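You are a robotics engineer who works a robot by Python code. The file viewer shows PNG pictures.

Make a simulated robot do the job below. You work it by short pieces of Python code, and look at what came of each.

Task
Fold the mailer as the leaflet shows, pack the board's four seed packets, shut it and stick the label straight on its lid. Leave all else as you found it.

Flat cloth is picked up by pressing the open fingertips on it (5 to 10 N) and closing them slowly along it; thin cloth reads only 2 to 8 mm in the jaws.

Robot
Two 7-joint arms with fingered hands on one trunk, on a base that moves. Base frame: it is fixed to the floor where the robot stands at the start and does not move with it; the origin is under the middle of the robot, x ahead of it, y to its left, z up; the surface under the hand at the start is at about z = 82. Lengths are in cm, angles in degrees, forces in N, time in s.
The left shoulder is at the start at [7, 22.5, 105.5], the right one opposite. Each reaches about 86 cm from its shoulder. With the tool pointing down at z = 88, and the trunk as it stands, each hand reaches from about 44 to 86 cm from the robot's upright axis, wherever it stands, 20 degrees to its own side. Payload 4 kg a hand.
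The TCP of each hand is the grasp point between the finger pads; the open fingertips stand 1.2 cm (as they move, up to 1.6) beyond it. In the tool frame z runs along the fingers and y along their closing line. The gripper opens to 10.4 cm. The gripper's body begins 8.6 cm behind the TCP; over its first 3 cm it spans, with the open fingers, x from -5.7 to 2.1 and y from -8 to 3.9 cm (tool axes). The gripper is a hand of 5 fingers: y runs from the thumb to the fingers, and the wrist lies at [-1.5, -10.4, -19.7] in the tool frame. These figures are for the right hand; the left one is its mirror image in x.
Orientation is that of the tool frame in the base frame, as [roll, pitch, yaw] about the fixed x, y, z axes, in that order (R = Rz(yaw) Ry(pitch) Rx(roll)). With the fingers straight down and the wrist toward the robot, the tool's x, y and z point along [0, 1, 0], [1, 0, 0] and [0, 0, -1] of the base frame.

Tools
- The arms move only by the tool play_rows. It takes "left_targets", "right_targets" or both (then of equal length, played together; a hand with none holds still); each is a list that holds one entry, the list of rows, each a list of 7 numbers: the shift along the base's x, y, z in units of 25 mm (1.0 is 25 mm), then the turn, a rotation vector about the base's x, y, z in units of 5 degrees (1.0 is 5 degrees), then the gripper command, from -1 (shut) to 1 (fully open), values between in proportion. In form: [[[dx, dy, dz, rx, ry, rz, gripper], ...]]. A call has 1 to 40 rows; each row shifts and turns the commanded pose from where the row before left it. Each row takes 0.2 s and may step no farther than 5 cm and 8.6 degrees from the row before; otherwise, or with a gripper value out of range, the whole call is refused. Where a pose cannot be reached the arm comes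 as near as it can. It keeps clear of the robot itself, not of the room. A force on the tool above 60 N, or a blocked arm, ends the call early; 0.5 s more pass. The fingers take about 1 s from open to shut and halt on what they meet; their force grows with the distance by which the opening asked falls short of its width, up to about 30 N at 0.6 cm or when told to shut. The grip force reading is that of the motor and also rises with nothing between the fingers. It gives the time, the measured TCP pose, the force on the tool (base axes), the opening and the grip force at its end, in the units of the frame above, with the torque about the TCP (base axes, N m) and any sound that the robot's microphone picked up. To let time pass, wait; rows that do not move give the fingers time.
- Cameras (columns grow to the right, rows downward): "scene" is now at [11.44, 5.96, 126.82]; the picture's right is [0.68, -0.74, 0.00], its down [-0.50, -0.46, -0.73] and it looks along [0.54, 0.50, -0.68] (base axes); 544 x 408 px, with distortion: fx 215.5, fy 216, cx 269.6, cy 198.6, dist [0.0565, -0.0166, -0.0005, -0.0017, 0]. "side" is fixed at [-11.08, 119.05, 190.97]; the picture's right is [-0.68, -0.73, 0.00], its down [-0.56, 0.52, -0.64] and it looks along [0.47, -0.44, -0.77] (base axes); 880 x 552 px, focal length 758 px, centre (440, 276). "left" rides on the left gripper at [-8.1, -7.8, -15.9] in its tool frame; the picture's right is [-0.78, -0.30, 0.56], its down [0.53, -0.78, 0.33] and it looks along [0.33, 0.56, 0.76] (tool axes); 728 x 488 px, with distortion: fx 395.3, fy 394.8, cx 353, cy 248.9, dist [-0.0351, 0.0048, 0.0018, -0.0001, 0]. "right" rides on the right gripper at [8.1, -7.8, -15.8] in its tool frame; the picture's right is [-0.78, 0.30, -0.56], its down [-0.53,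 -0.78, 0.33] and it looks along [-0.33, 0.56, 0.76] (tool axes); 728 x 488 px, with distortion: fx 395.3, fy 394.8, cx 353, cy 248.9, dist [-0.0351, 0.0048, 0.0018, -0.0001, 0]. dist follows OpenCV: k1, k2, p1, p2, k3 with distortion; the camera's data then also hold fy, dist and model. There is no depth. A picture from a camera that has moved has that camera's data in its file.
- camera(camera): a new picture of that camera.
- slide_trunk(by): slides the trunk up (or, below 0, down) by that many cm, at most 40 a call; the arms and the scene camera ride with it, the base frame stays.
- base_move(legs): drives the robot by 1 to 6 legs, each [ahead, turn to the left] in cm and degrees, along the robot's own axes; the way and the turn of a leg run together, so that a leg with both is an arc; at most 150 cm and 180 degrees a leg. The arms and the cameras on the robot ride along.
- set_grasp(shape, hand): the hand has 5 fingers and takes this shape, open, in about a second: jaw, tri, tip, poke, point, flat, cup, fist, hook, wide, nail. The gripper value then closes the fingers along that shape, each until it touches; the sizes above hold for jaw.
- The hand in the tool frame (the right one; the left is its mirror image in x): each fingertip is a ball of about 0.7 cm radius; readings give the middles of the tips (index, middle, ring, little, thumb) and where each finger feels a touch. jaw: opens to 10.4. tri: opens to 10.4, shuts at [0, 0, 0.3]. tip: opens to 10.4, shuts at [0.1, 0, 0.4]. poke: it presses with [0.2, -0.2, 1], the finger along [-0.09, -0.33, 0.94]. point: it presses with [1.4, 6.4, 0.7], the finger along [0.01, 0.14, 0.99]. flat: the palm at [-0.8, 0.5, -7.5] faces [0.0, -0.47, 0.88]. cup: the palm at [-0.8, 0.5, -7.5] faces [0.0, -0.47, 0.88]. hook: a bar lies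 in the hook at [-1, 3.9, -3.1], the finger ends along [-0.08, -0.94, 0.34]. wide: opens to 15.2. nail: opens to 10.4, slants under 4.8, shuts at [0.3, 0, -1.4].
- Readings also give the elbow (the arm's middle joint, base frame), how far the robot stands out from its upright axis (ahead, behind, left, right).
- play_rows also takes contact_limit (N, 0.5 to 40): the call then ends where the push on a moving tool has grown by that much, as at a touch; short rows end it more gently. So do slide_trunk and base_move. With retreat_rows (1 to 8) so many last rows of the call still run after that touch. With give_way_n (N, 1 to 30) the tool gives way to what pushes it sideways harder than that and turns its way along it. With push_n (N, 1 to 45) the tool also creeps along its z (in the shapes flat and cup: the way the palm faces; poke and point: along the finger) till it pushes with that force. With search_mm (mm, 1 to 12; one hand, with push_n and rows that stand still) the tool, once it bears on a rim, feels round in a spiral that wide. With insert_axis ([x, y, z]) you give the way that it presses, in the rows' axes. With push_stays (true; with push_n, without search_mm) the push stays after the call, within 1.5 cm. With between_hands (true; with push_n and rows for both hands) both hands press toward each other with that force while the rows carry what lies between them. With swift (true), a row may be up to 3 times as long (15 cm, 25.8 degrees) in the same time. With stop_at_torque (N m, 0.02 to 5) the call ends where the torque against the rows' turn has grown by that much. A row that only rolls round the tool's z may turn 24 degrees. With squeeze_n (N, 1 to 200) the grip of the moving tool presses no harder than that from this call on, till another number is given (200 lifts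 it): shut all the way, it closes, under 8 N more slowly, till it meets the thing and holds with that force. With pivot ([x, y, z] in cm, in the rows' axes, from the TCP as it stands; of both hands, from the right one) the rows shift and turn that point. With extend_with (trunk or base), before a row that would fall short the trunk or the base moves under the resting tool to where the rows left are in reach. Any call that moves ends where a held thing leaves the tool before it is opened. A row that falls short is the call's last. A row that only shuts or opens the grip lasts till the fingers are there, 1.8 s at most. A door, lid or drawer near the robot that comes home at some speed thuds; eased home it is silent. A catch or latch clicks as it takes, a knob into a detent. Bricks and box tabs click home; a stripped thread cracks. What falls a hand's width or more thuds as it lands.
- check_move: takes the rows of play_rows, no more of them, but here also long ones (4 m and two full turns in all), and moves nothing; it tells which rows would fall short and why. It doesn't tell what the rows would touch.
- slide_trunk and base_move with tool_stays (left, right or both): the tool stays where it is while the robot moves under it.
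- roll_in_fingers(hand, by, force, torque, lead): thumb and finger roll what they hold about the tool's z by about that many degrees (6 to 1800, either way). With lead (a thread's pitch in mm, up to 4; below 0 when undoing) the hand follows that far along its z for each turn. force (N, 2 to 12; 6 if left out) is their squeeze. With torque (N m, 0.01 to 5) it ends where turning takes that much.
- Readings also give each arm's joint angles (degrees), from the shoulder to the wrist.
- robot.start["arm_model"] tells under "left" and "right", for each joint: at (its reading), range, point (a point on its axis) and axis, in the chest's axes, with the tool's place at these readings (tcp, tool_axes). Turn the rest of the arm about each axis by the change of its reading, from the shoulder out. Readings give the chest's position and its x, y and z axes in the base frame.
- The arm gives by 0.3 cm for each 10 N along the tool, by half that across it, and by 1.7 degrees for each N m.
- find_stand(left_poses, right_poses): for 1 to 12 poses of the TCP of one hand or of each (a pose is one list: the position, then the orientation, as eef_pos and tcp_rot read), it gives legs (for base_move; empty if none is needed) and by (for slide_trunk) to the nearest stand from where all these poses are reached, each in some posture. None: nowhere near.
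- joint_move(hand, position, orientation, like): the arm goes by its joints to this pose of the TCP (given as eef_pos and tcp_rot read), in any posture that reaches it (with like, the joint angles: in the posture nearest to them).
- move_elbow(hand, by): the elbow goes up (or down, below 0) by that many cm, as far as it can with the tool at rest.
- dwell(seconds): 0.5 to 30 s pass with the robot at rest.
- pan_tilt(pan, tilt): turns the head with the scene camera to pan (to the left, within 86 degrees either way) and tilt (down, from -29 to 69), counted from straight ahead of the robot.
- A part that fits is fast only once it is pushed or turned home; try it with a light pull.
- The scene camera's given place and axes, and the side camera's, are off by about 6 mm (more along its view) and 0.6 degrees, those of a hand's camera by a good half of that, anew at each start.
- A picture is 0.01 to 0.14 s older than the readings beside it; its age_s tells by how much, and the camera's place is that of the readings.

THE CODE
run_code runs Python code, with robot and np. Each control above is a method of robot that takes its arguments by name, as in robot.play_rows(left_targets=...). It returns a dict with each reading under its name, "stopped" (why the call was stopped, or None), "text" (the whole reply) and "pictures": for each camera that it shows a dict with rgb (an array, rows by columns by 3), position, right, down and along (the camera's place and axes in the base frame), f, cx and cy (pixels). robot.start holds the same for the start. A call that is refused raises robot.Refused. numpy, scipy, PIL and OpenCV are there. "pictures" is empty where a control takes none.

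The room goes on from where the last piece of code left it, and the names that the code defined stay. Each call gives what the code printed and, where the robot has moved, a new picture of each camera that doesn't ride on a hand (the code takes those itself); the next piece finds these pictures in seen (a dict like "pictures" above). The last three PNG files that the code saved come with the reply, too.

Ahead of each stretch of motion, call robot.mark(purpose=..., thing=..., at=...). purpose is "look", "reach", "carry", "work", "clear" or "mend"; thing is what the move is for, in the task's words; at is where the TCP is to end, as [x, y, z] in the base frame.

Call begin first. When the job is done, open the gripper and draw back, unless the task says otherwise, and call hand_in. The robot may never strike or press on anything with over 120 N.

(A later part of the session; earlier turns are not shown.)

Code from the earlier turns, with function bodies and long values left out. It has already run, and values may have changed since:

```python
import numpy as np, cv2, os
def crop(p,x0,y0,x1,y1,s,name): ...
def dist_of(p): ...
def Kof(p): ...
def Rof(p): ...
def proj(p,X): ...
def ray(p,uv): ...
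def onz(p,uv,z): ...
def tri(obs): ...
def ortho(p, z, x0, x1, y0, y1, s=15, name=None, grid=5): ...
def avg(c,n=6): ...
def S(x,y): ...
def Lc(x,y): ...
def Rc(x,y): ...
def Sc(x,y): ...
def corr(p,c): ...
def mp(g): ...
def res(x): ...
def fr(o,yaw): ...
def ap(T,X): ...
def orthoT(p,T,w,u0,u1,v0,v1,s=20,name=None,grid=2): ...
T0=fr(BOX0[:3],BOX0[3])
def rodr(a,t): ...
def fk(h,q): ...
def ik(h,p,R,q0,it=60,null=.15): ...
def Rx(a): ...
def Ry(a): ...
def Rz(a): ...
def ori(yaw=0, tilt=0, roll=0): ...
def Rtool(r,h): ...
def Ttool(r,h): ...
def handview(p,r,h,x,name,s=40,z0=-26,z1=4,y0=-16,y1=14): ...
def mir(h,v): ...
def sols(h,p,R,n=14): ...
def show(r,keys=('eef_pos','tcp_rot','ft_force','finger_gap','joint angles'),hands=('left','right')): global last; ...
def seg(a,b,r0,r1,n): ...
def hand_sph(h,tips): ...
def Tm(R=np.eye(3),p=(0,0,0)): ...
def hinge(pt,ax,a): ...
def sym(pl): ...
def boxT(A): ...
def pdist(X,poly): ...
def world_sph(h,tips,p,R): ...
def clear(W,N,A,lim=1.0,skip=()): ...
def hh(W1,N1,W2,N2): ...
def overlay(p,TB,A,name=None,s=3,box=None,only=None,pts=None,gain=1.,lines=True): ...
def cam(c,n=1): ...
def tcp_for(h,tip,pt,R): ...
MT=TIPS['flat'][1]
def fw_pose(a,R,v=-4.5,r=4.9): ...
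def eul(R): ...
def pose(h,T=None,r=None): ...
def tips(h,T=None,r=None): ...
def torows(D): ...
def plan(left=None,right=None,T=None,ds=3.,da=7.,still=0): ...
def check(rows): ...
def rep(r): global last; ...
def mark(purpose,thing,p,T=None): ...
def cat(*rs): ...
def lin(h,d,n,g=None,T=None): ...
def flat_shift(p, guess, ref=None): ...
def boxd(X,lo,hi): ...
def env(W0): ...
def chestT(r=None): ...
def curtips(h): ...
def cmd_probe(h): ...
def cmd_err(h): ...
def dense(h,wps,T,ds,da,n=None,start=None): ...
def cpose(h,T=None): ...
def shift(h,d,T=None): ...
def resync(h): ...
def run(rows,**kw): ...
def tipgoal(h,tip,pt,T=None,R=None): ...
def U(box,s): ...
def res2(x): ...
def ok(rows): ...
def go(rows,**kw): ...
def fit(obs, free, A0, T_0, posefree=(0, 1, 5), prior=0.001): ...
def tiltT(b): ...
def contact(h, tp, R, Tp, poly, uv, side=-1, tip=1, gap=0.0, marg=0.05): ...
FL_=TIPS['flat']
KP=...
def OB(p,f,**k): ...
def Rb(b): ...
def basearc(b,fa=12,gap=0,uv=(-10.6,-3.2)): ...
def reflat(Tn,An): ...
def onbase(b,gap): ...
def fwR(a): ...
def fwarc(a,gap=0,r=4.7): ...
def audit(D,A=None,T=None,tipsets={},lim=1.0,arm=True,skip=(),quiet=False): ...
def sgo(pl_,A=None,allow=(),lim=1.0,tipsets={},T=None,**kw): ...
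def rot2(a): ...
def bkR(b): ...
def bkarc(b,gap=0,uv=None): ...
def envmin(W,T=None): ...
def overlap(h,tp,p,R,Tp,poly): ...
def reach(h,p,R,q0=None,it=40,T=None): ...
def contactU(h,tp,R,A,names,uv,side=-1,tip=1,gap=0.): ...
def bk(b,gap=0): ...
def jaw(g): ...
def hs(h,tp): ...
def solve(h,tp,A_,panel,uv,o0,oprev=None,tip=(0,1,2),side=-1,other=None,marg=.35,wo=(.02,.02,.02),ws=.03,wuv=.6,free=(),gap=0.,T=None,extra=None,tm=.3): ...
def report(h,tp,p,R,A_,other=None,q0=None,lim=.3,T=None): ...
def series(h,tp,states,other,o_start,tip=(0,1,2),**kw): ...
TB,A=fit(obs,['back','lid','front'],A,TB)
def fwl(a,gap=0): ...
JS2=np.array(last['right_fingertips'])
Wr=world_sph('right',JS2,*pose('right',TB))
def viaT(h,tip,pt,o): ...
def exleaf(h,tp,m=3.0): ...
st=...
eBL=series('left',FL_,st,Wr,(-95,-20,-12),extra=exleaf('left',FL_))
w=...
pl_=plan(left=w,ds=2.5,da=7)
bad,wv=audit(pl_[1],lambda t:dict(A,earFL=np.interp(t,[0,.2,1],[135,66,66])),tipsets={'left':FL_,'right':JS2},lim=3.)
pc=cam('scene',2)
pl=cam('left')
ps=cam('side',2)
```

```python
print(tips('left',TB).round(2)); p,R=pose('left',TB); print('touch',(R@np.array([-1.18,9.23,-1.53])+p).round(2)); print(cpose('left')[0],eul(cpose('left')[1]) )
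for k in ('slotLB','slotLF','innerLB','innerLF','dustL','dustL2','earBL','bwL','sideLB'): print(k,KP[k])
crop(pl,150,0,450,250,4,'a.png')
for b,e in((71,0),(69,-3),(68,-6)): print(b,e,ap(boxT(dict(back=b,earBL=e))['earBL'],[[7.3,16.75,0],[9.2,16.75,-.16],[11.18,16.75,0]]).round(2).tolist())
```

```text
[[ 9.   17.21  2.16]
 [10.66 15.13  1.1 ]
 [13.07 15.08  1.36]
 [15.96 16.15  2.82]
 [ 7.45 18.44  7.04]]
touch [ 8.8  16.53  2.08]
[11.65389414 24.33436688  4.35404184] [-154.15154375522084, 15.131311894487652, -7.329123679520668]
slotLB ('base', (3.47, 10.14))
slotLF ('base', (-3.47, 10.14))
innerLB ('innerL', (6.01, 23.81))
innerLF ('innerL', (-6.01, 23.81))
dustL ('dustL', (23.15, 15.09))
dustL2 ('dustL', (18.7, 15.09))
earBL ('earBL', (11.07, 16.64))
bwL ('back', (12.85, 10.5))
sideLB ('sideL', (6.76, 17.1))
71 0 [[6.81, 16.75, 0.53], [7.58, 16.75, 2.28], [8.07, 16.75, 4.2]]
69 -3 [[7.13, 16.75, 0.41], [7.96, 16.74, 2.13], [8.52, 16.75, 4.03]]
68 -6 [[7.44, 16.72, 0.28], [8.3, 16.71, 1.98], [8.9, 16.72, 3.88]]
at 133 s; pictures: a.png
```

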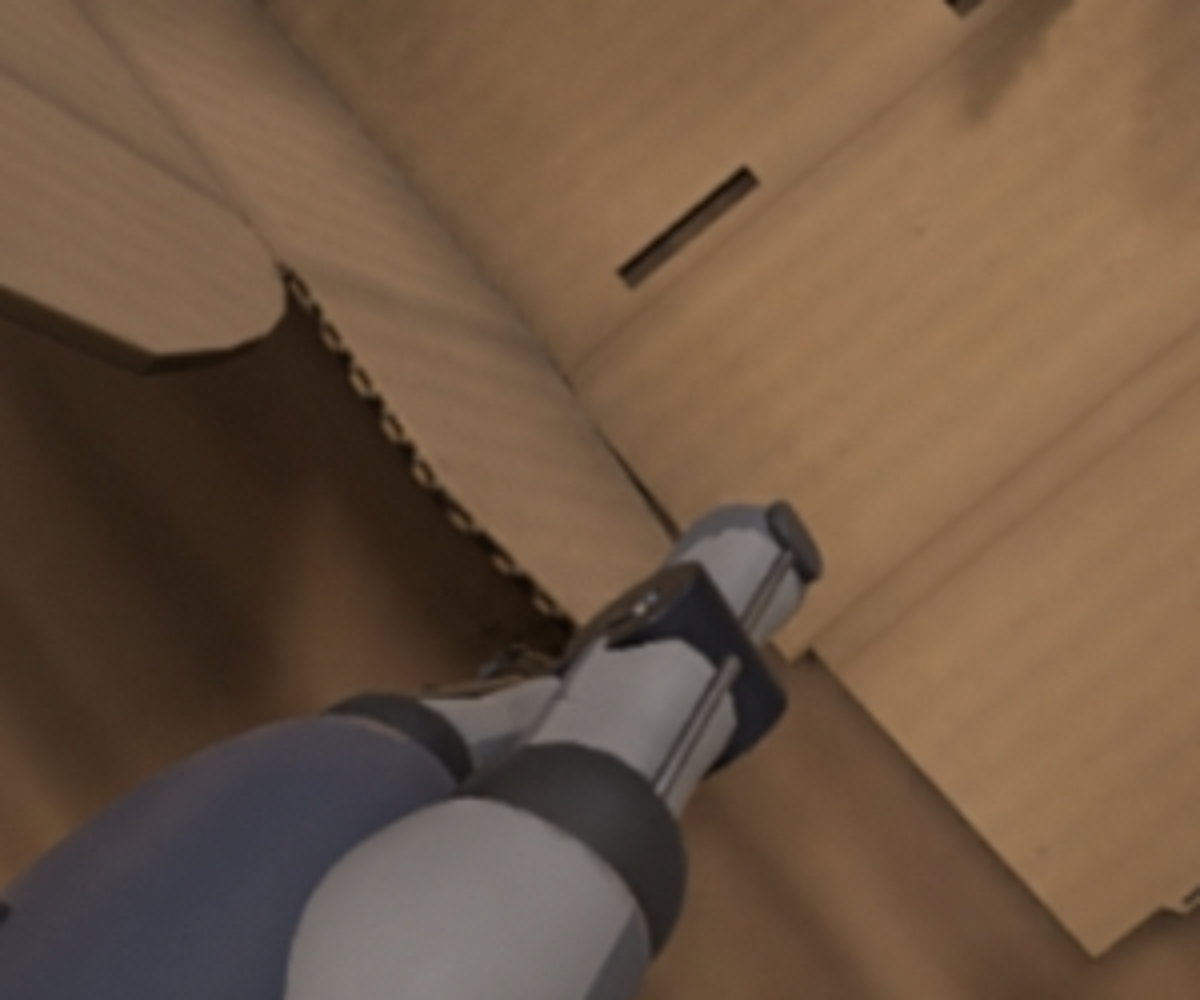

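```python
IT=FL_[0]
wa=viaT('left',IT,(8.9,17.75,2.4),(-96,-28,-15))
print(report('left',FL_,*wa,A,Wr), envmin(world_sph('left',FL_,*wa)[0])['leaflet'])
mark('mend','mailer back-left ear',wa[0])
r=sgo(plan(left=[wa],ds=1.0,da=4),None)
pl=cam('left'); print(tips('left',TB).round(2))
print(overlay(pl,TB,A,'c.png',gain=1.4,box=(0,0,600,260),s=2.2))
```

```text
tcp [11.6 26.6  4.6] {} {'table': 0.6} hh 15.0 [68, 24, -80, 47, 87, -89, -76] 
[ 67.83758153  23.76069615 -79.96382812  46.78671522  87.01919903
 -89.23952766 -75.62252294] 1.7916233862547144
rows 3 {'left table': (0.5, 'middle', 3)}
t 133.8 stopped: None
  left tcp [11.65 26.79  4.58] F [-0.6  3.9  0.1] gap 9.62 gripF 0.1 q [74, 24, -95, 46, 99, -84, -77]
  right tcp [ 0.85 -0.91  1.17] F [-0.7 -5.2 20.9] gap 0.0 gripF 29.9 q [29, 26, -52, 99, 54, -62, -37]
  >> left_touch: [[-1.2, 10.49, -3.76], -, -, -, -] | right_touch: [-, -, -, -, [-0.12, -0.23, 0.45]] | left joints allow a turn about the tool's z of: [20.0, -210.0]
[[ 8.79 16.68  3.09]
 [10.54 16.88  0.92]
 [12.95 16.83  1.19]
 [15.83 17.85  2.69]
 [ 7.31 19.95  6.99]]
((0, 0, 600, 260), 2.2)
at 134 s; pictures: scene, side, c.png
```

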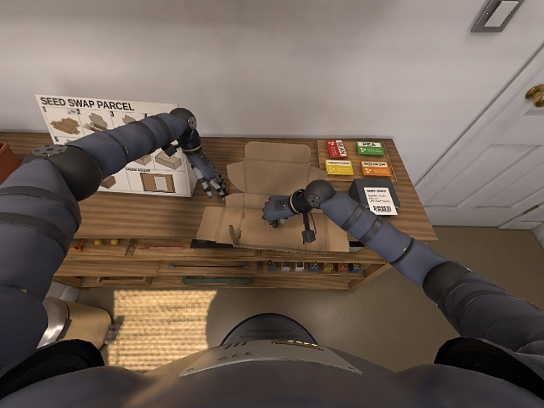

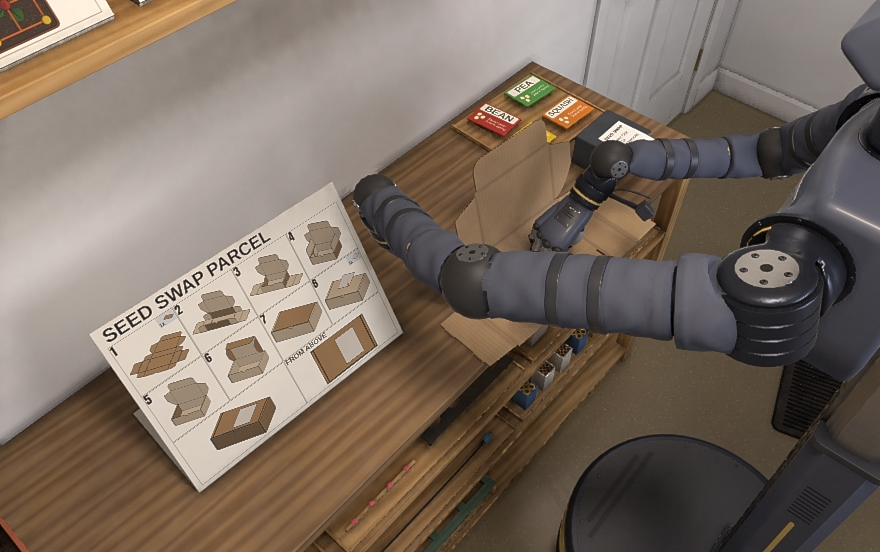

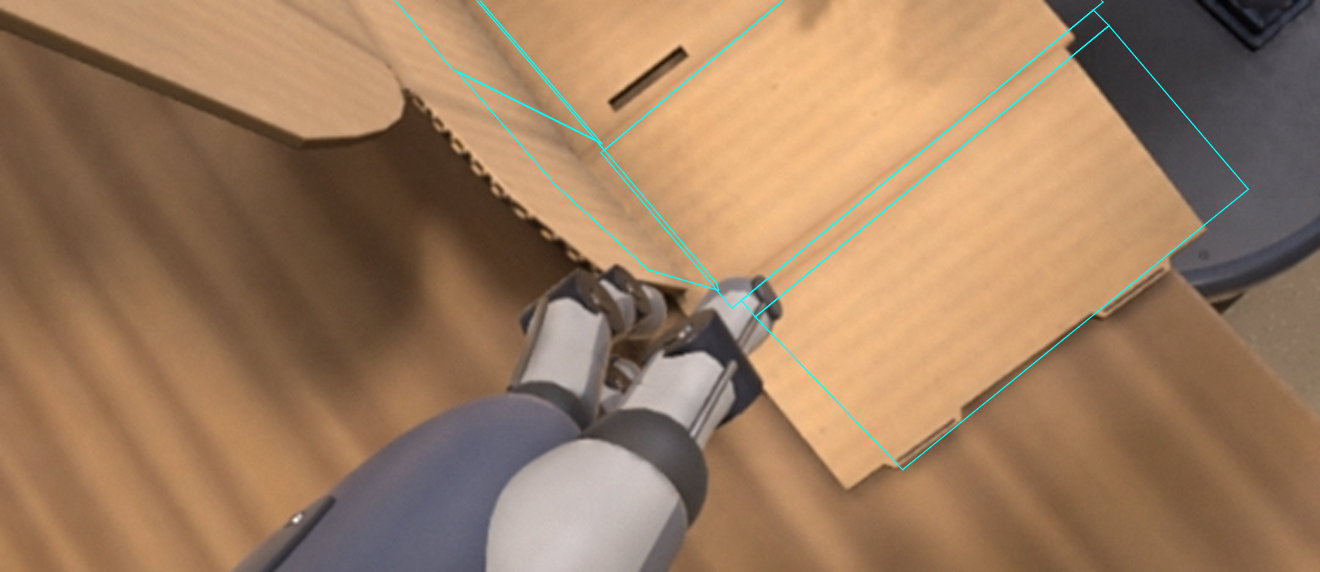

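```python
print(last['left_fingertips'],last['left_torque']); p,R=pose('left',TB); print('touch',(R@np.array([-1.2,10.49,-3.76])+p).round(2))
pc=cam('scene',4); ps=cam('side',3)
b1=overlay(pc,TB,A,'b.png'); b2=overlay(ps,TB,A,'a.png'); print(b1,b2)
crop(pl,200,60,420,230,5,'c.png')
```

```text
[[-1.19, 10.02, -3.29], [1.04, 10.44, -1.66], [3.28, 9.81, -2.34], [5.52, 7.58, -3.61], [-4.02, 5.77, -4.69]] [0.18, -0.01, -0.1]
touch [ 8.76 16.04  3.28]
((179, 127, 364, 265), 6) ((427, 105, 665, 385), 3.929)
at 134 s; pictures: b.png, a.png, c.png
```

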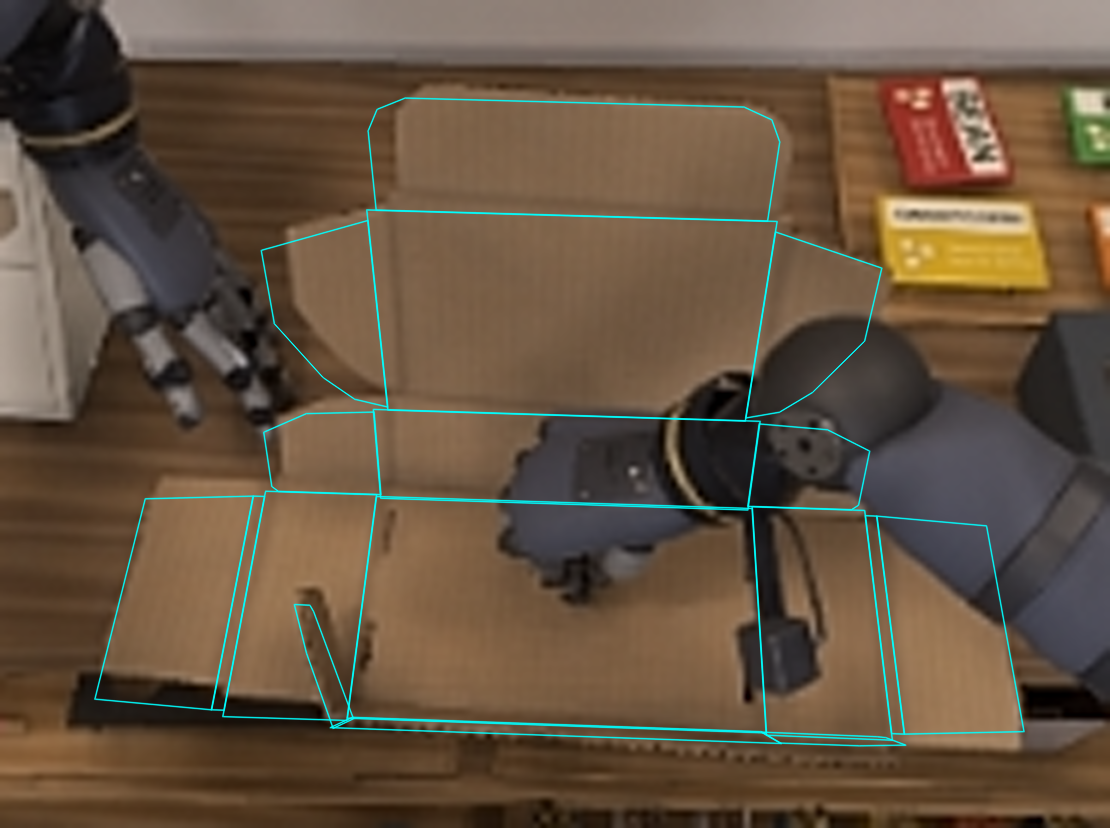

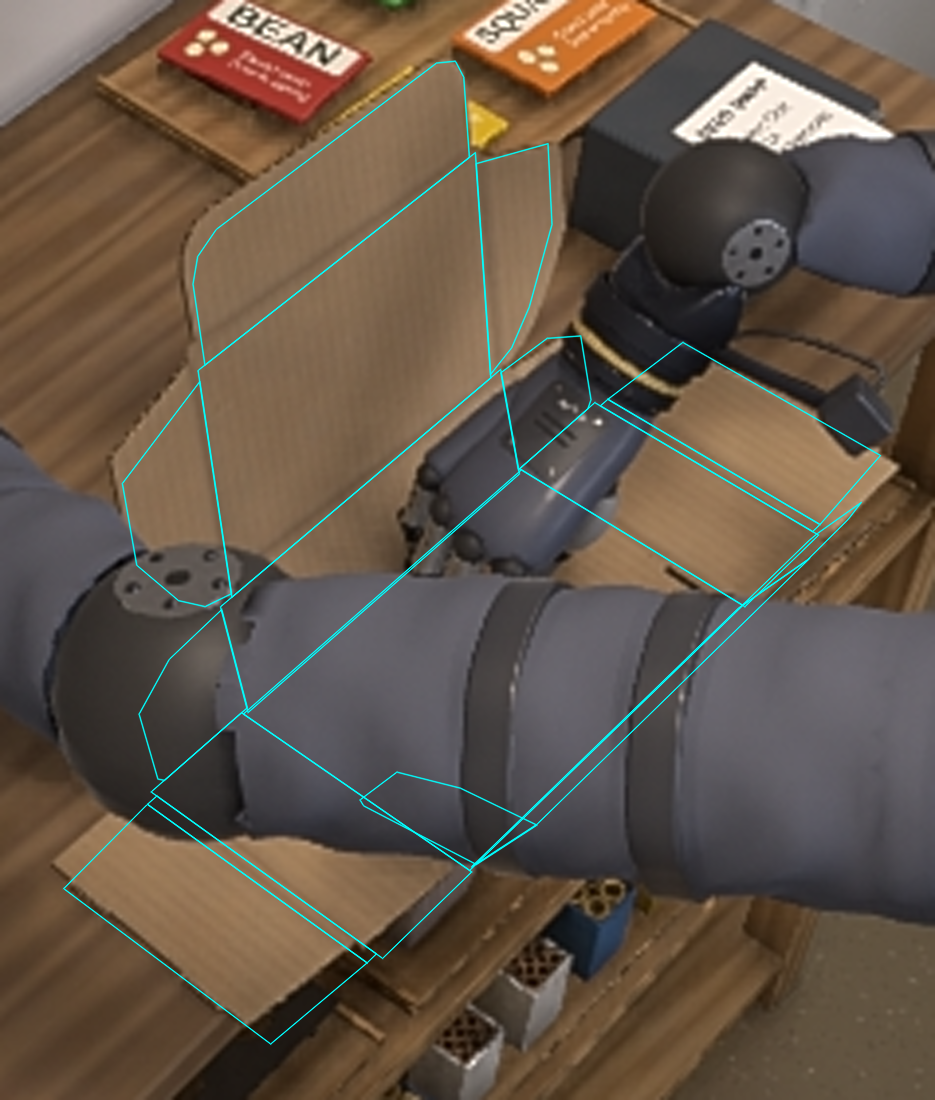

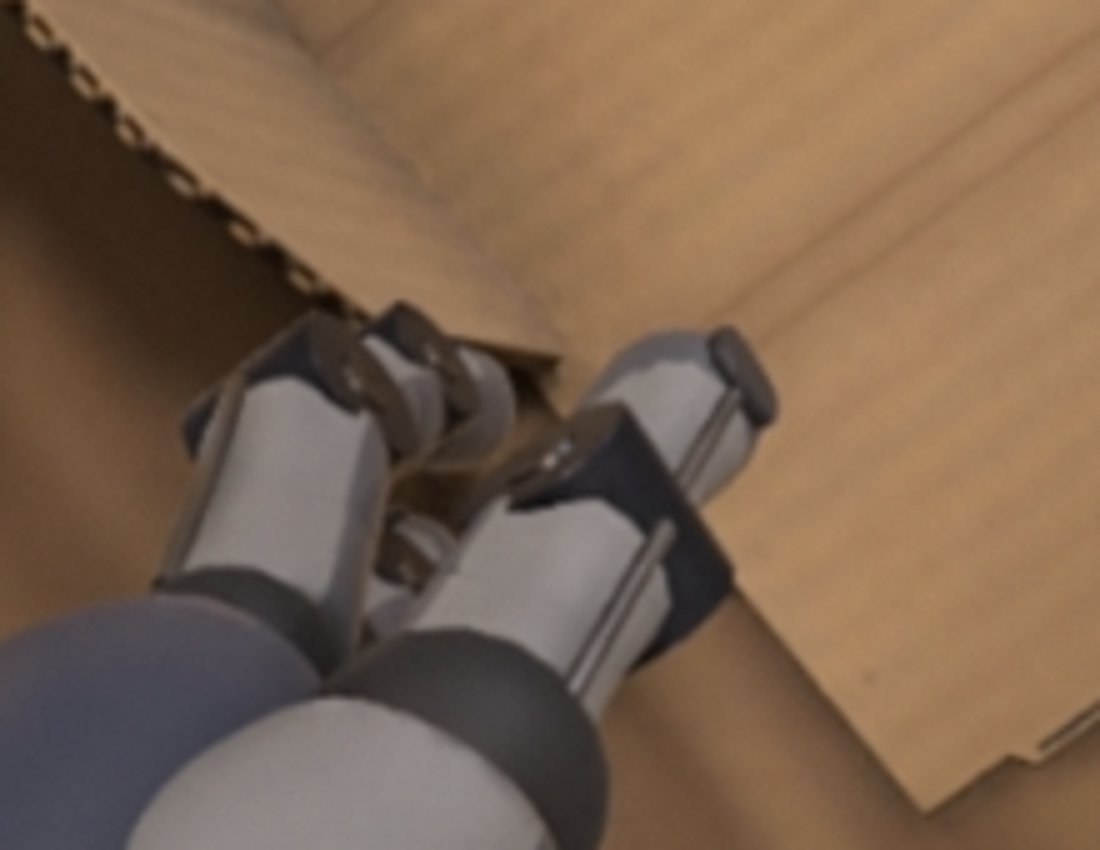

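```python
fs=U(*b2); fc=U(*b1); fl=U((0,0,600,260),2.2)
obs=OB(ps,fs,innerLB=(52,864),innerLF=(256,1024),innerRF=(899,467),slotRF=(690,581))[:3]+OB(pc,fc,innerLB=(161,478),innerRF=(1019,749),slotLB=(389,531),slotLF=(368,643))+OB(pl,fl,innerLB=(848,488),innerLF=(1205,230),slotLB=(648,78))
Tn,An=fit(obs,[],A,TB)
print((np.linalg.inv(T0)@Tn)[:3,3], eul((np.linalg.inv(T0)@Tn)[:3,:3]))
overlay(pl,Tn,A,'c.png',gain=1.3,box=(0,0,600,260),s=2.2); overlay(ps,Tn,A,'a.png')
```

```text
pose [ 0.24 -0.05  0.    0.    0.   -3.1 ] {} res [1.2 3.9 1.8 0.2 0.2 0.4 0.5 0.1 0.7 0.9]
[-10.70190972  -0.30724055   0.        ] [0.0, 0.0, -4.400566119331119]
at 134 s; pictures: c.png, a.png
```

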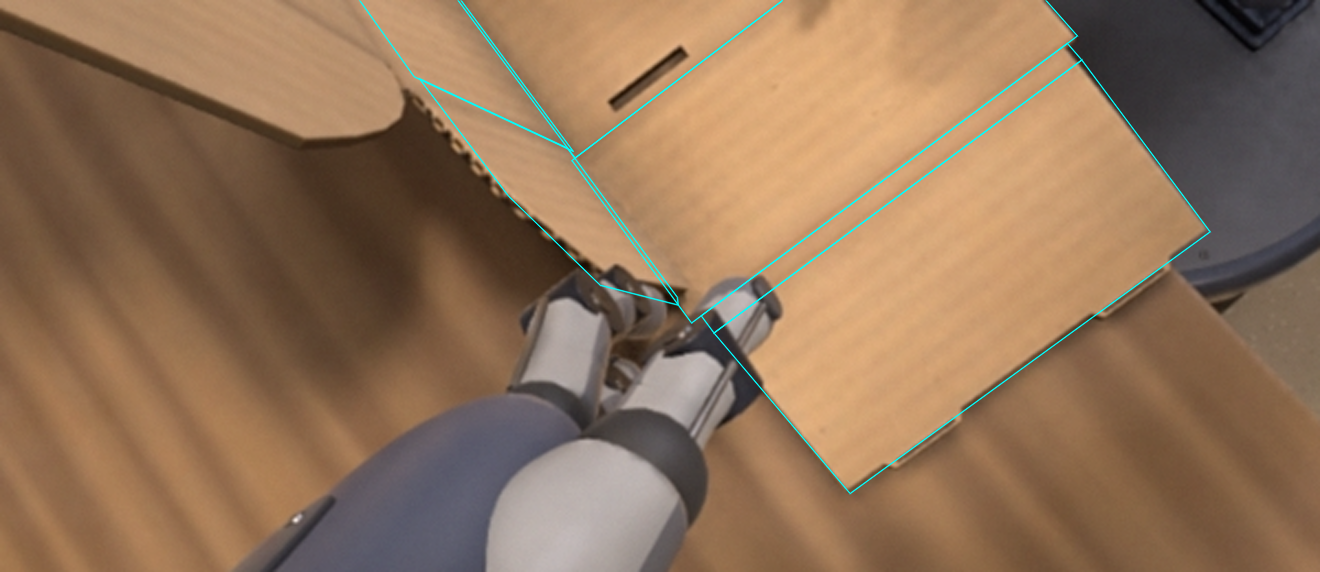

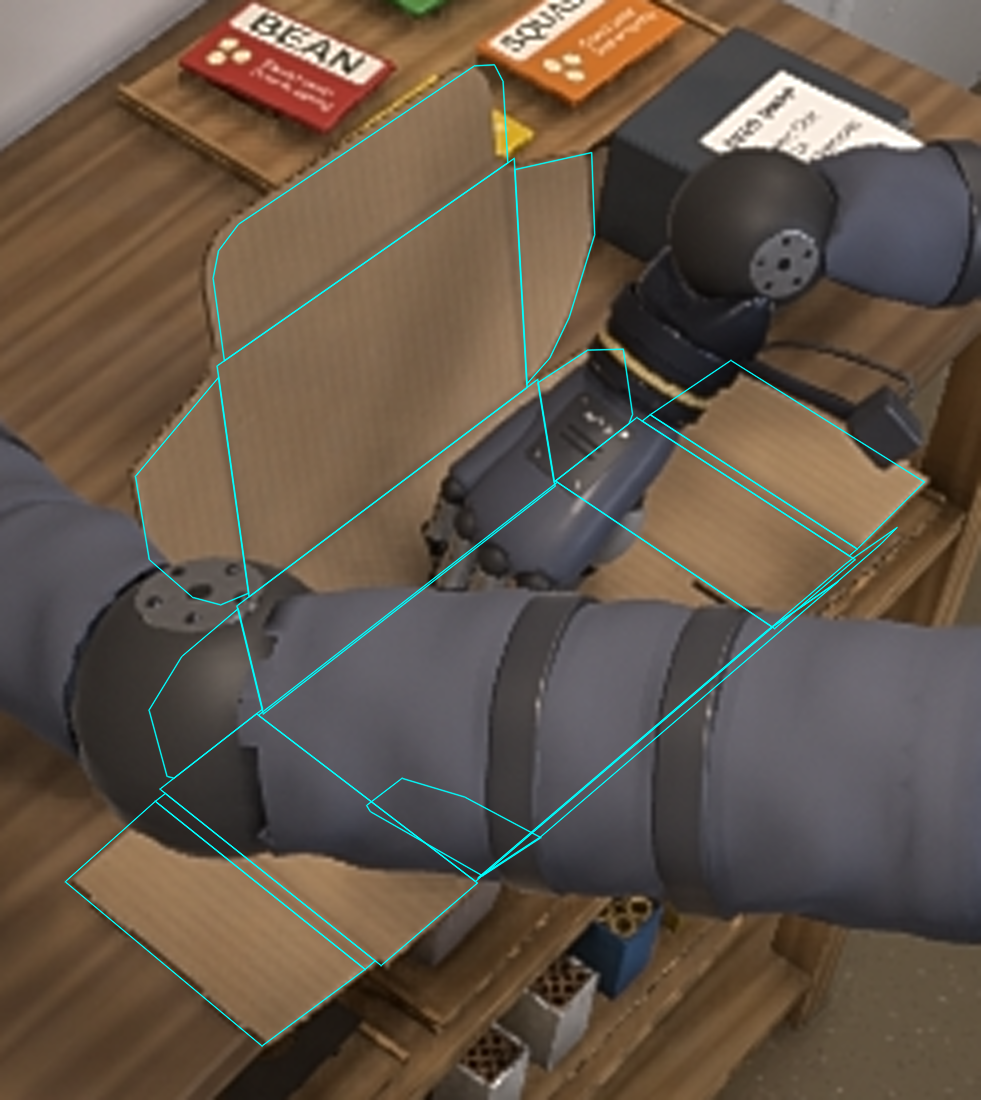

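```python
TB=Tn; Wr=world_sph('right',JS2,*pose('right',TB)); print(tips('left',TB).round(1))
FLx=FL_.copy(); FLx[0]=[1.19,10.02,-3.29]
for o in [(-93,-28,-15),(-90,-33,-16),(-85,-35,-18),(-88,-38,-20),(-80,-38,-20),(-84,-42,-22)]:
    for pt in [(7.8,19.2,2.8),(9.1,18.6,2.8),(9.1,15.4,2.6)]:
        p,R=viaT('left',IT,pt,o); print(o,pt,end=''); W,N=world_sph('left',FL_,p,R); q,e,m=reach('left',p,R)
        print(clear(W,N,A,1.),{k:round(v,1) for k,v in envmin(W).items() if v<5},q.round().astype(int).tolist(),round(e,1))
```

```text
[[ 7.6 17.2  3.1]
 [ 9.4 17.5  0.9]
 [11.8 17.5  1.2]
 [14.6 18.7  2.7]
 [ 6.  20.4  7. ]]
(-93, -28, -15) (7.8, 19.2, 2.8){} {'table': 1.0, 'shelf': 3.9, 'leaflet': 1.4} [68, 24, -80, 46, 87, -90, -77] 0.0
(-93, -28, -15) (9.1, 18.6, 2.8){} {'table': 1.0, 'shelf': 3.9, 'leaflet': 0.8} [69, 20, -78, 39, 86, -90, -80] 0.0
(-93, -28, -15) (9.1, 15.4, 2.6){'earBL': (0.44, 'index')} {'table': 0.8, 'shelf': 3.7, 'leaflet': 2.9} [68, 18, -79, 41, 86, -90, -76] 0.0
(-90, -33, -16) (7.8, 19.2, 2.8){} {'table': 0.9, 'shelf': 3.7, 'leaflet': 2.2} [69, 24, -82, 47, 85, -91, -72] 0.0
(-90, -33, -16) (9.1, 18.6, 2.8){} {'table': 0.9, 'shelf': 3.7, 'leaflet': 1.8} [70, 20, -81, 41, 84, -91, -74] 0.0
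(-90, -33, -16) (9.1, 15.4, 2.6){'earBL': (0.43, 'index')} {'table': 0.7, 'shelf': 3.5, 'leaflet': 4.3} [70, 17, -81, 42, 84, -91, -71] 0.0
(-85, -35, -18) (7.8, 19.2, 2.8){} {'table': 0.8, 'shelf': 3.7, 'leaflet': 2.0} [70, 23, -82, 45, 86, -93, -68] 0.0
(-85, -35, -18) (9.1, 18.6, 2.8){} {'table': 0.8, 'shelf': 3.7, 'leaflet': 1.6} [70, 18, -81, 38, 84, -93, -71] 0.0
(-85, -35, -18) (9.1, 15.4, 2.6){'earBL': (0.46, 'index')} {'table': 0.6, 'shelf': 3.5, 'leaflet': 4.2} [70, 16, -81, 39, 84, -93, -67] 0.0
(-88, -38, -20) (7.8, 19.2, 2.8){} {'table': 0.7, 'shelf': 3.5, 'leaflet': 2.4} [71, 18, -83, 39, 83, -95, -72] 0.0
(-88, -38, -20) (9.1, 18.6, 2.8){} {'table': 0.7, 'shelf': 3.5, 'leaflet': 2.3} [71, 12, -81, 30, 81, -96, -76] 0.0
(-88, -38, -20) (9.1, 15.4, 2.6){'earBL': (0.55, 'index')} {'table': 0.5, 'shelf': 3.3} [71, 10, -81, 30, 81, -96, -73] 0.0
(-80, -38, -20) (7.8, 19.2, 2.8){} {'table': 0.7, 'shelf': 3.5, 'leaflet': 2.0} [70, 21, -83, 43, 85, -95, -64] 0.0
(-80, -38, -20) (9.1, 18.6, 2.8){} {'table': 0.7, 'shelf': 3.5, 'leaflet': 1.6} [70, 16, -81, 35, 84, -95, -67] 0.0
(-80, -38, -20) (9.1, 15.4, 2.6){'earBL': (0.51, 'index')} {'table': 0.5, 'shelf': 3.3, 'leaflet': 4.2} [70, 14, -82, 36, 84, -95, -64] 0.0
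(-84, -42, -22) (7.8, 19.2, 2.8){} {'table': 0.6, 'shelf': 3.4, 'leaflet': 2.7} [71, 14, -84, 34, 81, -98, -70] 0.0
(-84, -42, -22) (9.1, 18.6, 2.8){} {'table': 0.6, 'shelf': 3.4, 'leaflet': 2.8} [71, 8, -81, 22, 78, -98, -76] 0.0
(-84, -42, -22) (9.1, 15.4, 2.6){'earBL': (0.61, 'index')} {'table': 0.4, 'shelf': 3.2} [71, 5, -81, 22, 78, -98, -73] 0.0
at 134 s; pictures: none, as the robot has not moved
```

```python
o=(-89,-35,-17)
w=[viaT('left',IT,(7.8,19.0,2.9),o),viaT('left',IT,(9.2,18.3,2.8),o)]
mark('mend','mailer back-left ear',w[-1][0])
pl_=plan(left=w,ds=1.0,da=4); audit(pl_[1],A,lim=3,tipsets={'left':FL_,'right':JS2})
r=sgo(pl_,None); print(last['left_fingertips']); print(tips('left',TB).round(1))
pl=cam('left'); overlay(pl,TB,A,'c.png',gain=1.3,box=(0,0,600,260),s=2.2)
```

```text
rows 4 {'left table': (0.63, 'middle', 0), 'left leaflet': (1.79, 'wrist', 0), 'left earBL': (0.71, 'index', 0), 'left sideL': (2.05, 'index', 0), 'left topL': (2.02, 'index', 0), 'left innerL': (2.0, 'index', 0)}
rows 4 {'left table': (0.5, 'middle', 0)}
t 135.2 stopped: None
  left tcp [11.25 27.16  6.12] F [0.7 0.5 0.4] gap 9.62 gripF 0.0 q [75, 17, -97, 38, 97, -88, -74]
  right tcp [ 0.46 -0.76  1.27] F [ 0.3 -4.6 22. ] gap 0.0 gripF 30.9 q [29, 26, -52, 99, 54, -62, -37]
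  >> right_touch: [-, -, -, -, [-0.3, -0.22, 0.41]] | left joints allow a turn about the tool's z of: [10.0, -190.0]
[[-1.16, 9.57, -2.49], [1.04, 10.44, -1.66], [3.28, 9.81, -2.34], [5.52, 7.58, -3.61], [-4.02, 5.77, -4.69]]
[[ 9.2 17.9  3.2]
 [11.  17.6  1.4]
 [13.4 17.8  1.6]
 [16.2 18.9  3.2]
 [ 7.7 19.7  7.8]]
at 135 s; pictures: scene, side, c.png
```

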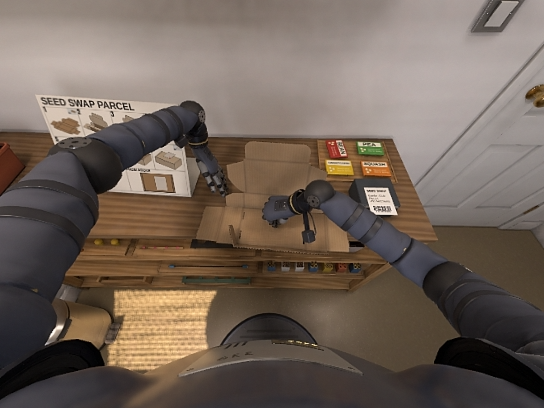

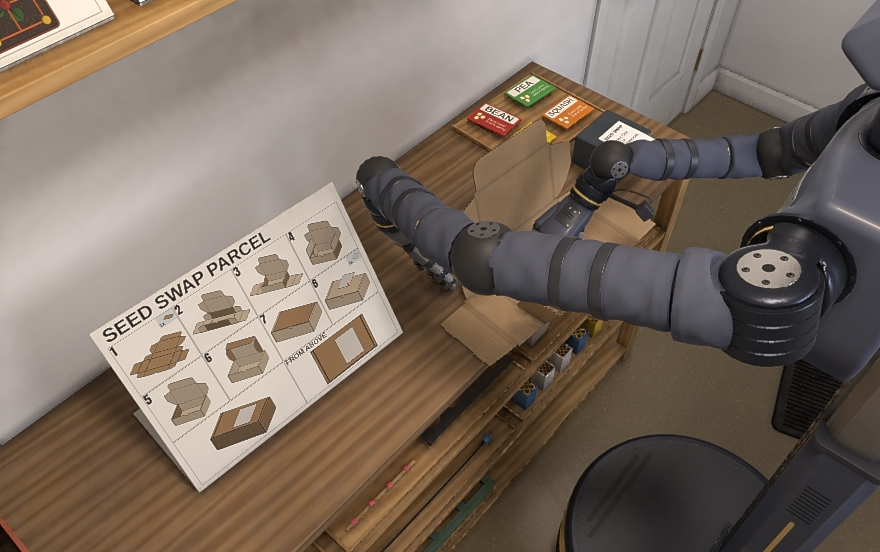

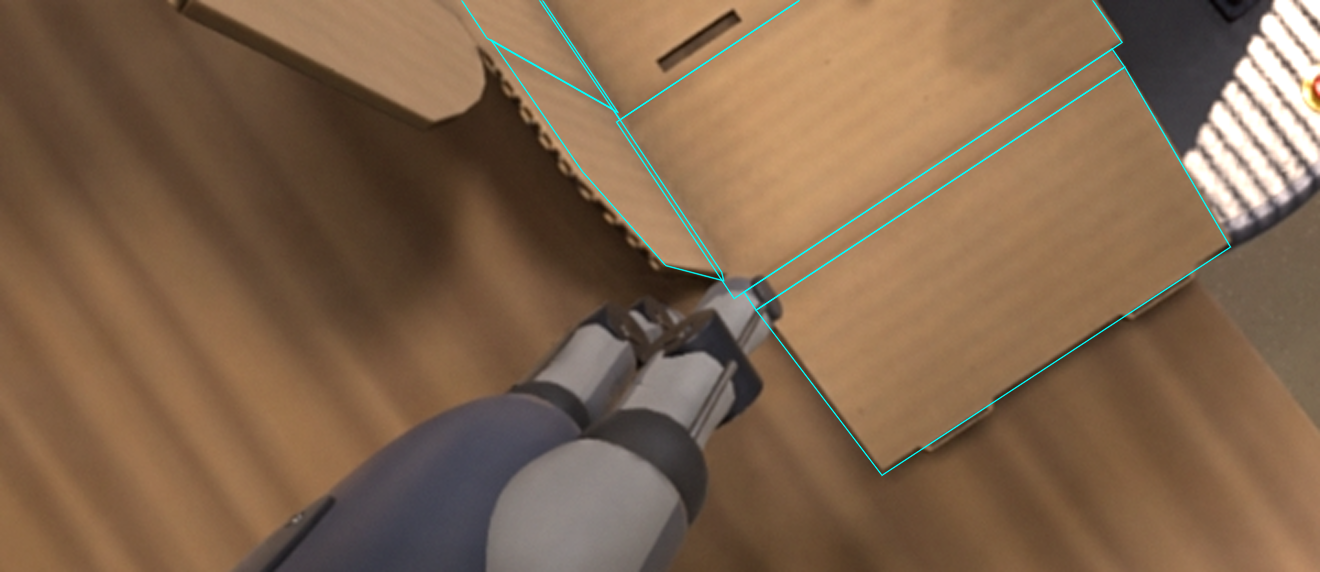

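```python
A['back']=69.5; A['earFL']=68; A['front']=63
st=[(dict(A,back=f,earBL=e),'earBL',(9.2,15.2),o) for f,e,o in [(70,0,(-92,-30,-15)),(80,20,(-95,-24,-12)),(80,45,(-98,-19,-8)),(76,70,(-98,-16,-2)),(72,95,(-98,-14,2)),(69,115,(-96,-13,4)),(67,135,(-94,-13,5))]]
eBL=series('left',FL_,st,Wr,(-89,-33,-17),extra=exleaf('left',FL_))
w=[viaT('left',IT,(9.15,15.5,2.5),(-90,-32,-16))]+eBL[1:4]
mark('work','mailer back-left ear',eBL[-1][0])
r=sgo(plan(left=w,ds=1.5,da=5),None,contact_limit=5); print(tips('left',TB).round(1))
pl=cam('left'); pr=cam('right'); pc=cam('scene',2); A_=st[3][0]
overlay(pl,TB,A_,'c.png',gain=1.3); overlay(pr,TB,A_,'a.png',gain=1.3); overlay(pc,TB,A_,'b.png')
```

```text
{'earBL': 0} ori [-81. -36.  26.] cost 4.11   tcp [ 6.3 24.1  6.7] {'earBL': (-0.65, 'index')} {} hh 11.9 [65, 45, -90, 105, 44, -68, -17] 
{'earBL': 20} ori [-73. -36.  43.] cost 3.59   tcp [ 1.8 23.4  6.9] {'earBL': (-0.64, 'index')} {} hh 10.9 [47, 46, -82, 119, 10, -81, 0] 
{'earBL': 45} ori [-89. -19.  21.] cost 0.69   tcp [ 4.6 24.1  4.5] {'earBL': (-0.15, 'index')} {} hh 10.3 [52, 54, -74, 103, 64, -53, -49] 
{'earBL': 70} ori [-92. -18.  14.] cost 0.08   tcp [ 2.5 23.4  4.6] {'earBL': (-0.05, 'middle')} {} hh 8.7 [49, 52, -69, 102, 71, -61, -55] 
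{'earBL': 95} ori [-94. -17.  10.] cost 0.03   tcp [ 2.  21.5  4.7] {'earBL': (-0.05, 'middle')} {} hh 6.6 [49, 49, -67, 100, 74, -65, -57] 
{'earBL': 115} ori [-100.  -13.    9.] cost 0.04   tcp [ 2.3 19.8  3.4] {'earBL': (-0.05, 'ring')} {} hh 5.0 [47, 46, -65, 95, 80, -67, -68] 
{'earBL': 135} ori [-95. -15.   4.] cost 0.03   tcp [ 1.8 18.   4. ] {'earBL': (-0.05, 'ring')} {} hh 3.3 [50, 42, -67, 95, 76, -71, -56] 
rows 24 {'left table': (0.48, 'middle', 3)}
t 142.6 stopped: None
  left tcp [ 2.37 23.27  4.47] F [-0.6  0.6  0.6] gap 0.0 gripF 0.1 q [87, 50, -119, 102, 86, -37, -49]
  right tcp [ 0.57 -0.9   1.21] F [ 1.1 -5.4 23.5] gap 0.0 gripF 30.1 q [29, 26, -52, 100, 54, -63, -37]
  >> left_touch: [[-1.14, 10.51, -2.39], -, -, -, -] | right_touch: [-, -, -, -, [-0.23, -0.15, 0.34]] | left joints allow a turn about the tool's z of: [170.0, -150.0]
[[ 1.  13.4  3.6]
 [ 3.3 12.8  3.1]
 [ 5.3 13.1  4.4]
 [ 7.1 14.7  6.8]
 [-2.4 16.5  6.1]]
at 143 s; pictures: scene, side, c.png, a.png, b.png
```

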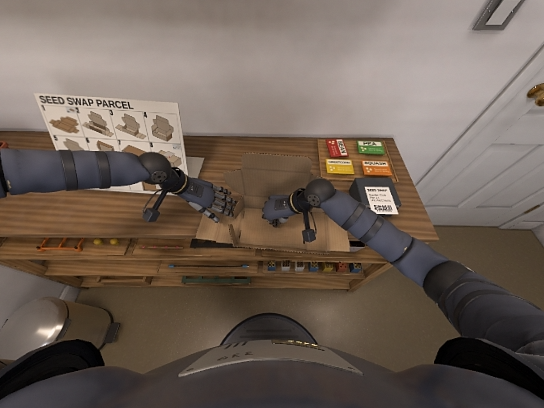

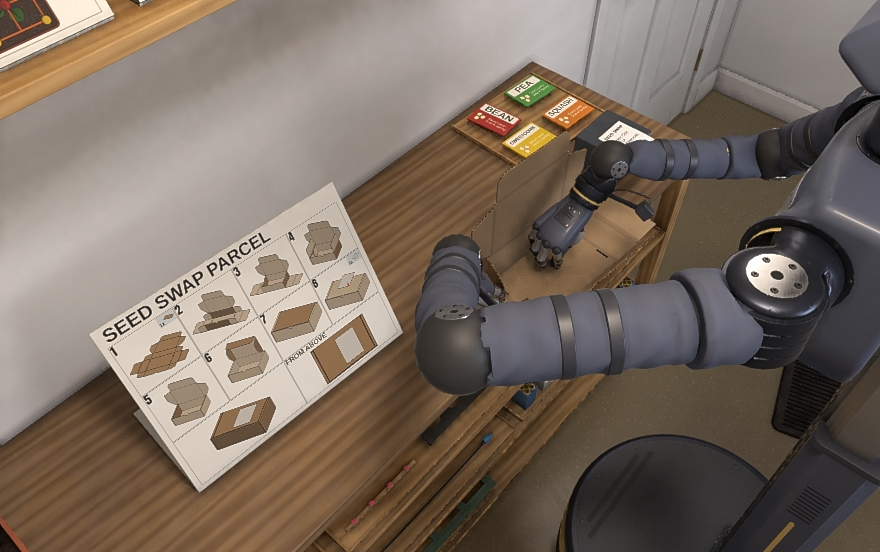

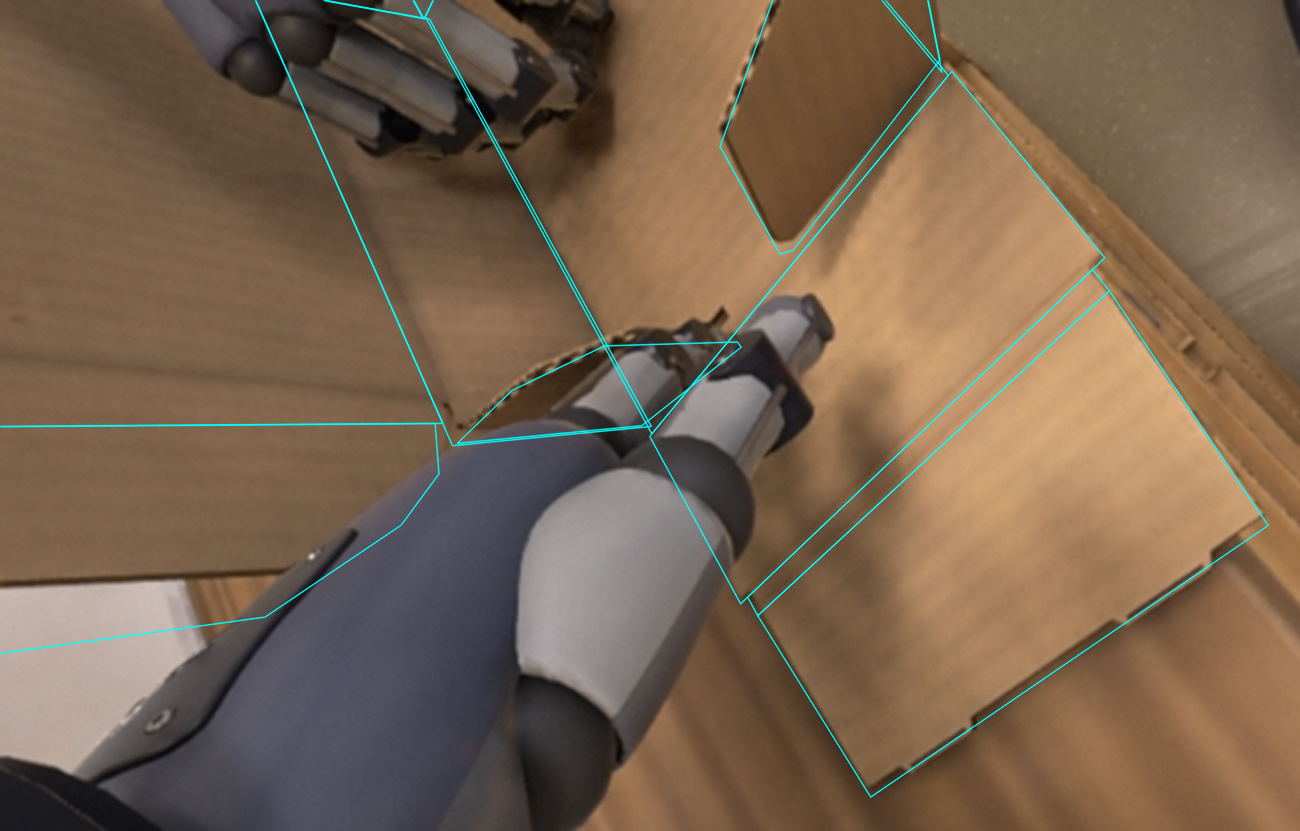

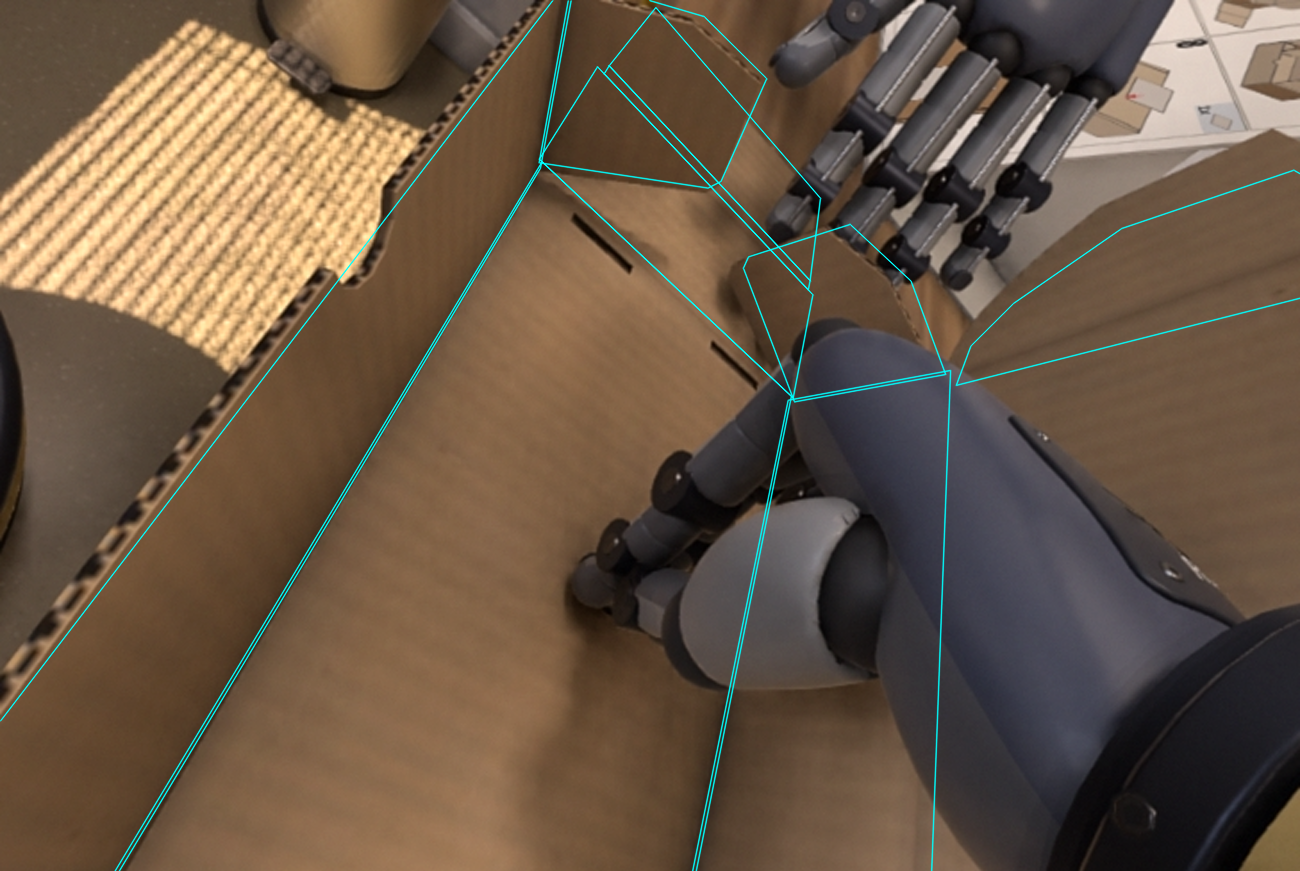

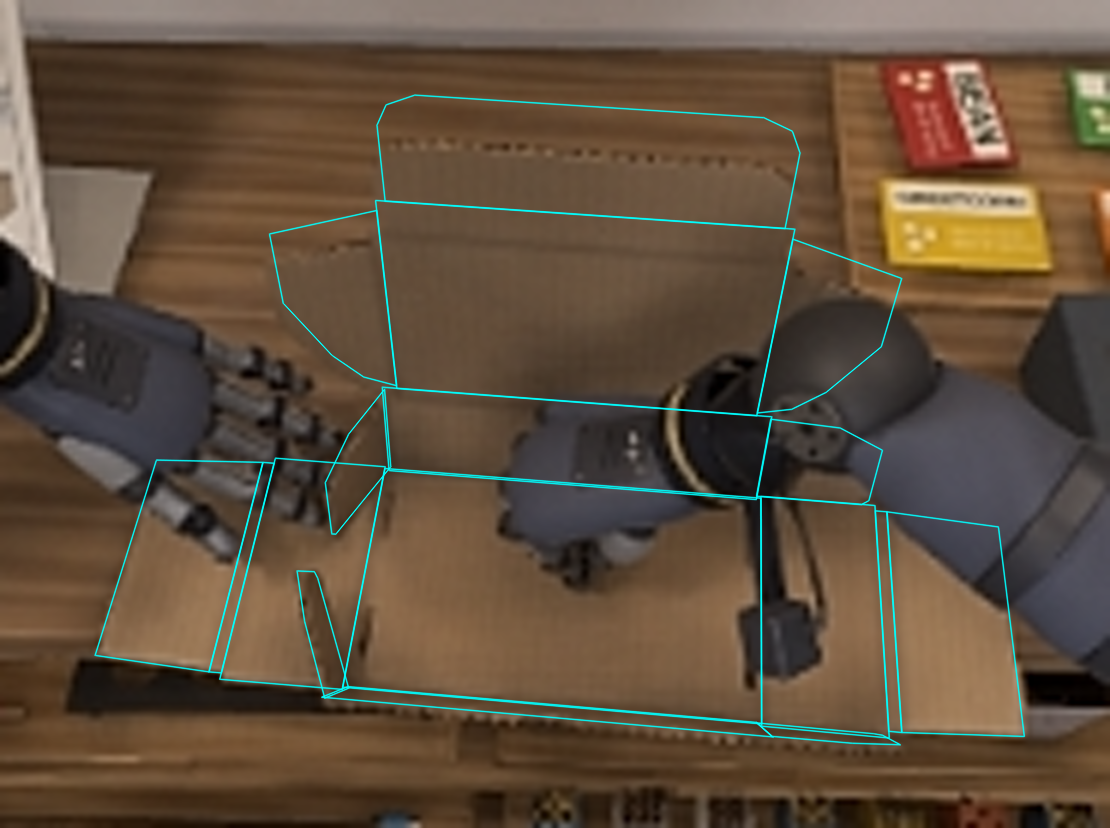

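```python
w=[(eBL[4][0]+[.4,0,-.3],eBL[4][1]),(eBL[5][0]+[0,0,.2],ori(-96,-14.5,7)),eBL[6]]
for (p,R),s in zip(w,st[4:]): report('left',FL_,p,R,s[0],Wr); print((FL_*[-1,1,1]@R.T+p).round(1).tolist())
```

```text
tcp [ 2.4 21.5  4.4] {'earBL': (-0.09, 'middle')} {} hh 6.7 [65, 51, -89, 100, 81, -54, -54] 
[[0.9, 12.1, 3.4], [2.9, 10.8, 3.3], [5.1, 11.3, 4.3], [7.1, 13.3, 6.4], [-2.5, 14.9, 6.4]]
   tcp [ 2.3 19.8  3.6] {'earFL': (0.07, 'thumb'), 'earBL': (-0.27, 'ring')} {} hh 5.0 [64, 48, -88, 96, 86, -56, -59] 
[[0.3, 10.5, 3.1], [2.3, 9.0, 2.9], [4.5, 9.5, 3.8], [6.7, 11.4, 5.7], [-2.8, 13.5, 6.2]]
   tcp [ 1.8 18.   4. ] {'earBL': (-0.05, 'ring')} {} hh 3.3 [66, 45, -89, 96, 86, -59, -54] 
[[-0.0, 8.7, 3.4], [2.0, 7.3, 3.1], [4.2, 7.8, 3.9], [6.5, 9.7, 5.7], [-3.0, 11.6, 6.7]]
at 143 s; pictures: none, as the robot has not moved
```

```python
w=[viaT('left',MT,(2.9,10.8,3.2),(-95,-16,7)),viaT('left',MT,(2.4,9.1,3.1),(-96,-15,3)),viaT('left',MT,(2.3,7.3,3.1),(-95,-15,3))]
for (p,R),s in zip(w,st[4:]): report('left',FL_,p,R,s[0],Wr)
r=sgo(plan(left=w,ds=1.5,da=5),None,contact_limit=5); print(tips('left',TB).round(1))
pl=cam('left'); pr=cam('right'); pc=cam('scene',2); A_=st[6][0]
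overlay(pl,TB,A_,'c.png',gain=1.3); overlay(pr,TB,A_,'a.png',gain=1.3); overlay(pc,TB,A_,'b.png')
```

```text
tcp [ 2.7 21.5  4.2] {'earBL': (-0.1, 'middle')} {} hh 6.7 [65, 49, -88, 96, 86, -57, -59] 
   tcp [ 2.5 19.8  4. ] {'earBL': (-0.3, 'ring')} {} hh 5.1 [65, 46, -88, 92, 90, -61, -60] 
   tcp [ 2.2 18.   4. ] {'earBL': (-0.26, 'ring')} {} hh 3.3 [65, 44, -89, 94, 88, -60, -56] 
rows 4 {}
t 145.6 stopped: None
  left tcp [ 2.05 18.12  4.06] F [-0.4  1.   0.7] gap 0.0 gripF 0.0 q [84, 41, -115, 94, 102, -45, -57]
  right tcp [ 0.57 -0.89  1.21] F [ 2.  -4.1 20.7] gap 0.0 gripF 29.7 q [29, 26, -52, 99, 54, -62, -38]
  >> left_touch: [-, -, [3.74, 10.89, -2.86], -, -] | right_touch: [-, -, -, -, [-0.24, -0.25, 0.28]] | left joints allow a turn about the tool's z of: [150.0, -190.0]
[[ 0.   8.6  3.6]
 [ 2.2  7.7  2.8]
 [ 4.3  7.4  4.4]
 [ 6.7  9.4  5.9]
 [-2.7 11.8  6.9]]
at 146 s; pictures: scene, side, c.png, a.png, b.png
```

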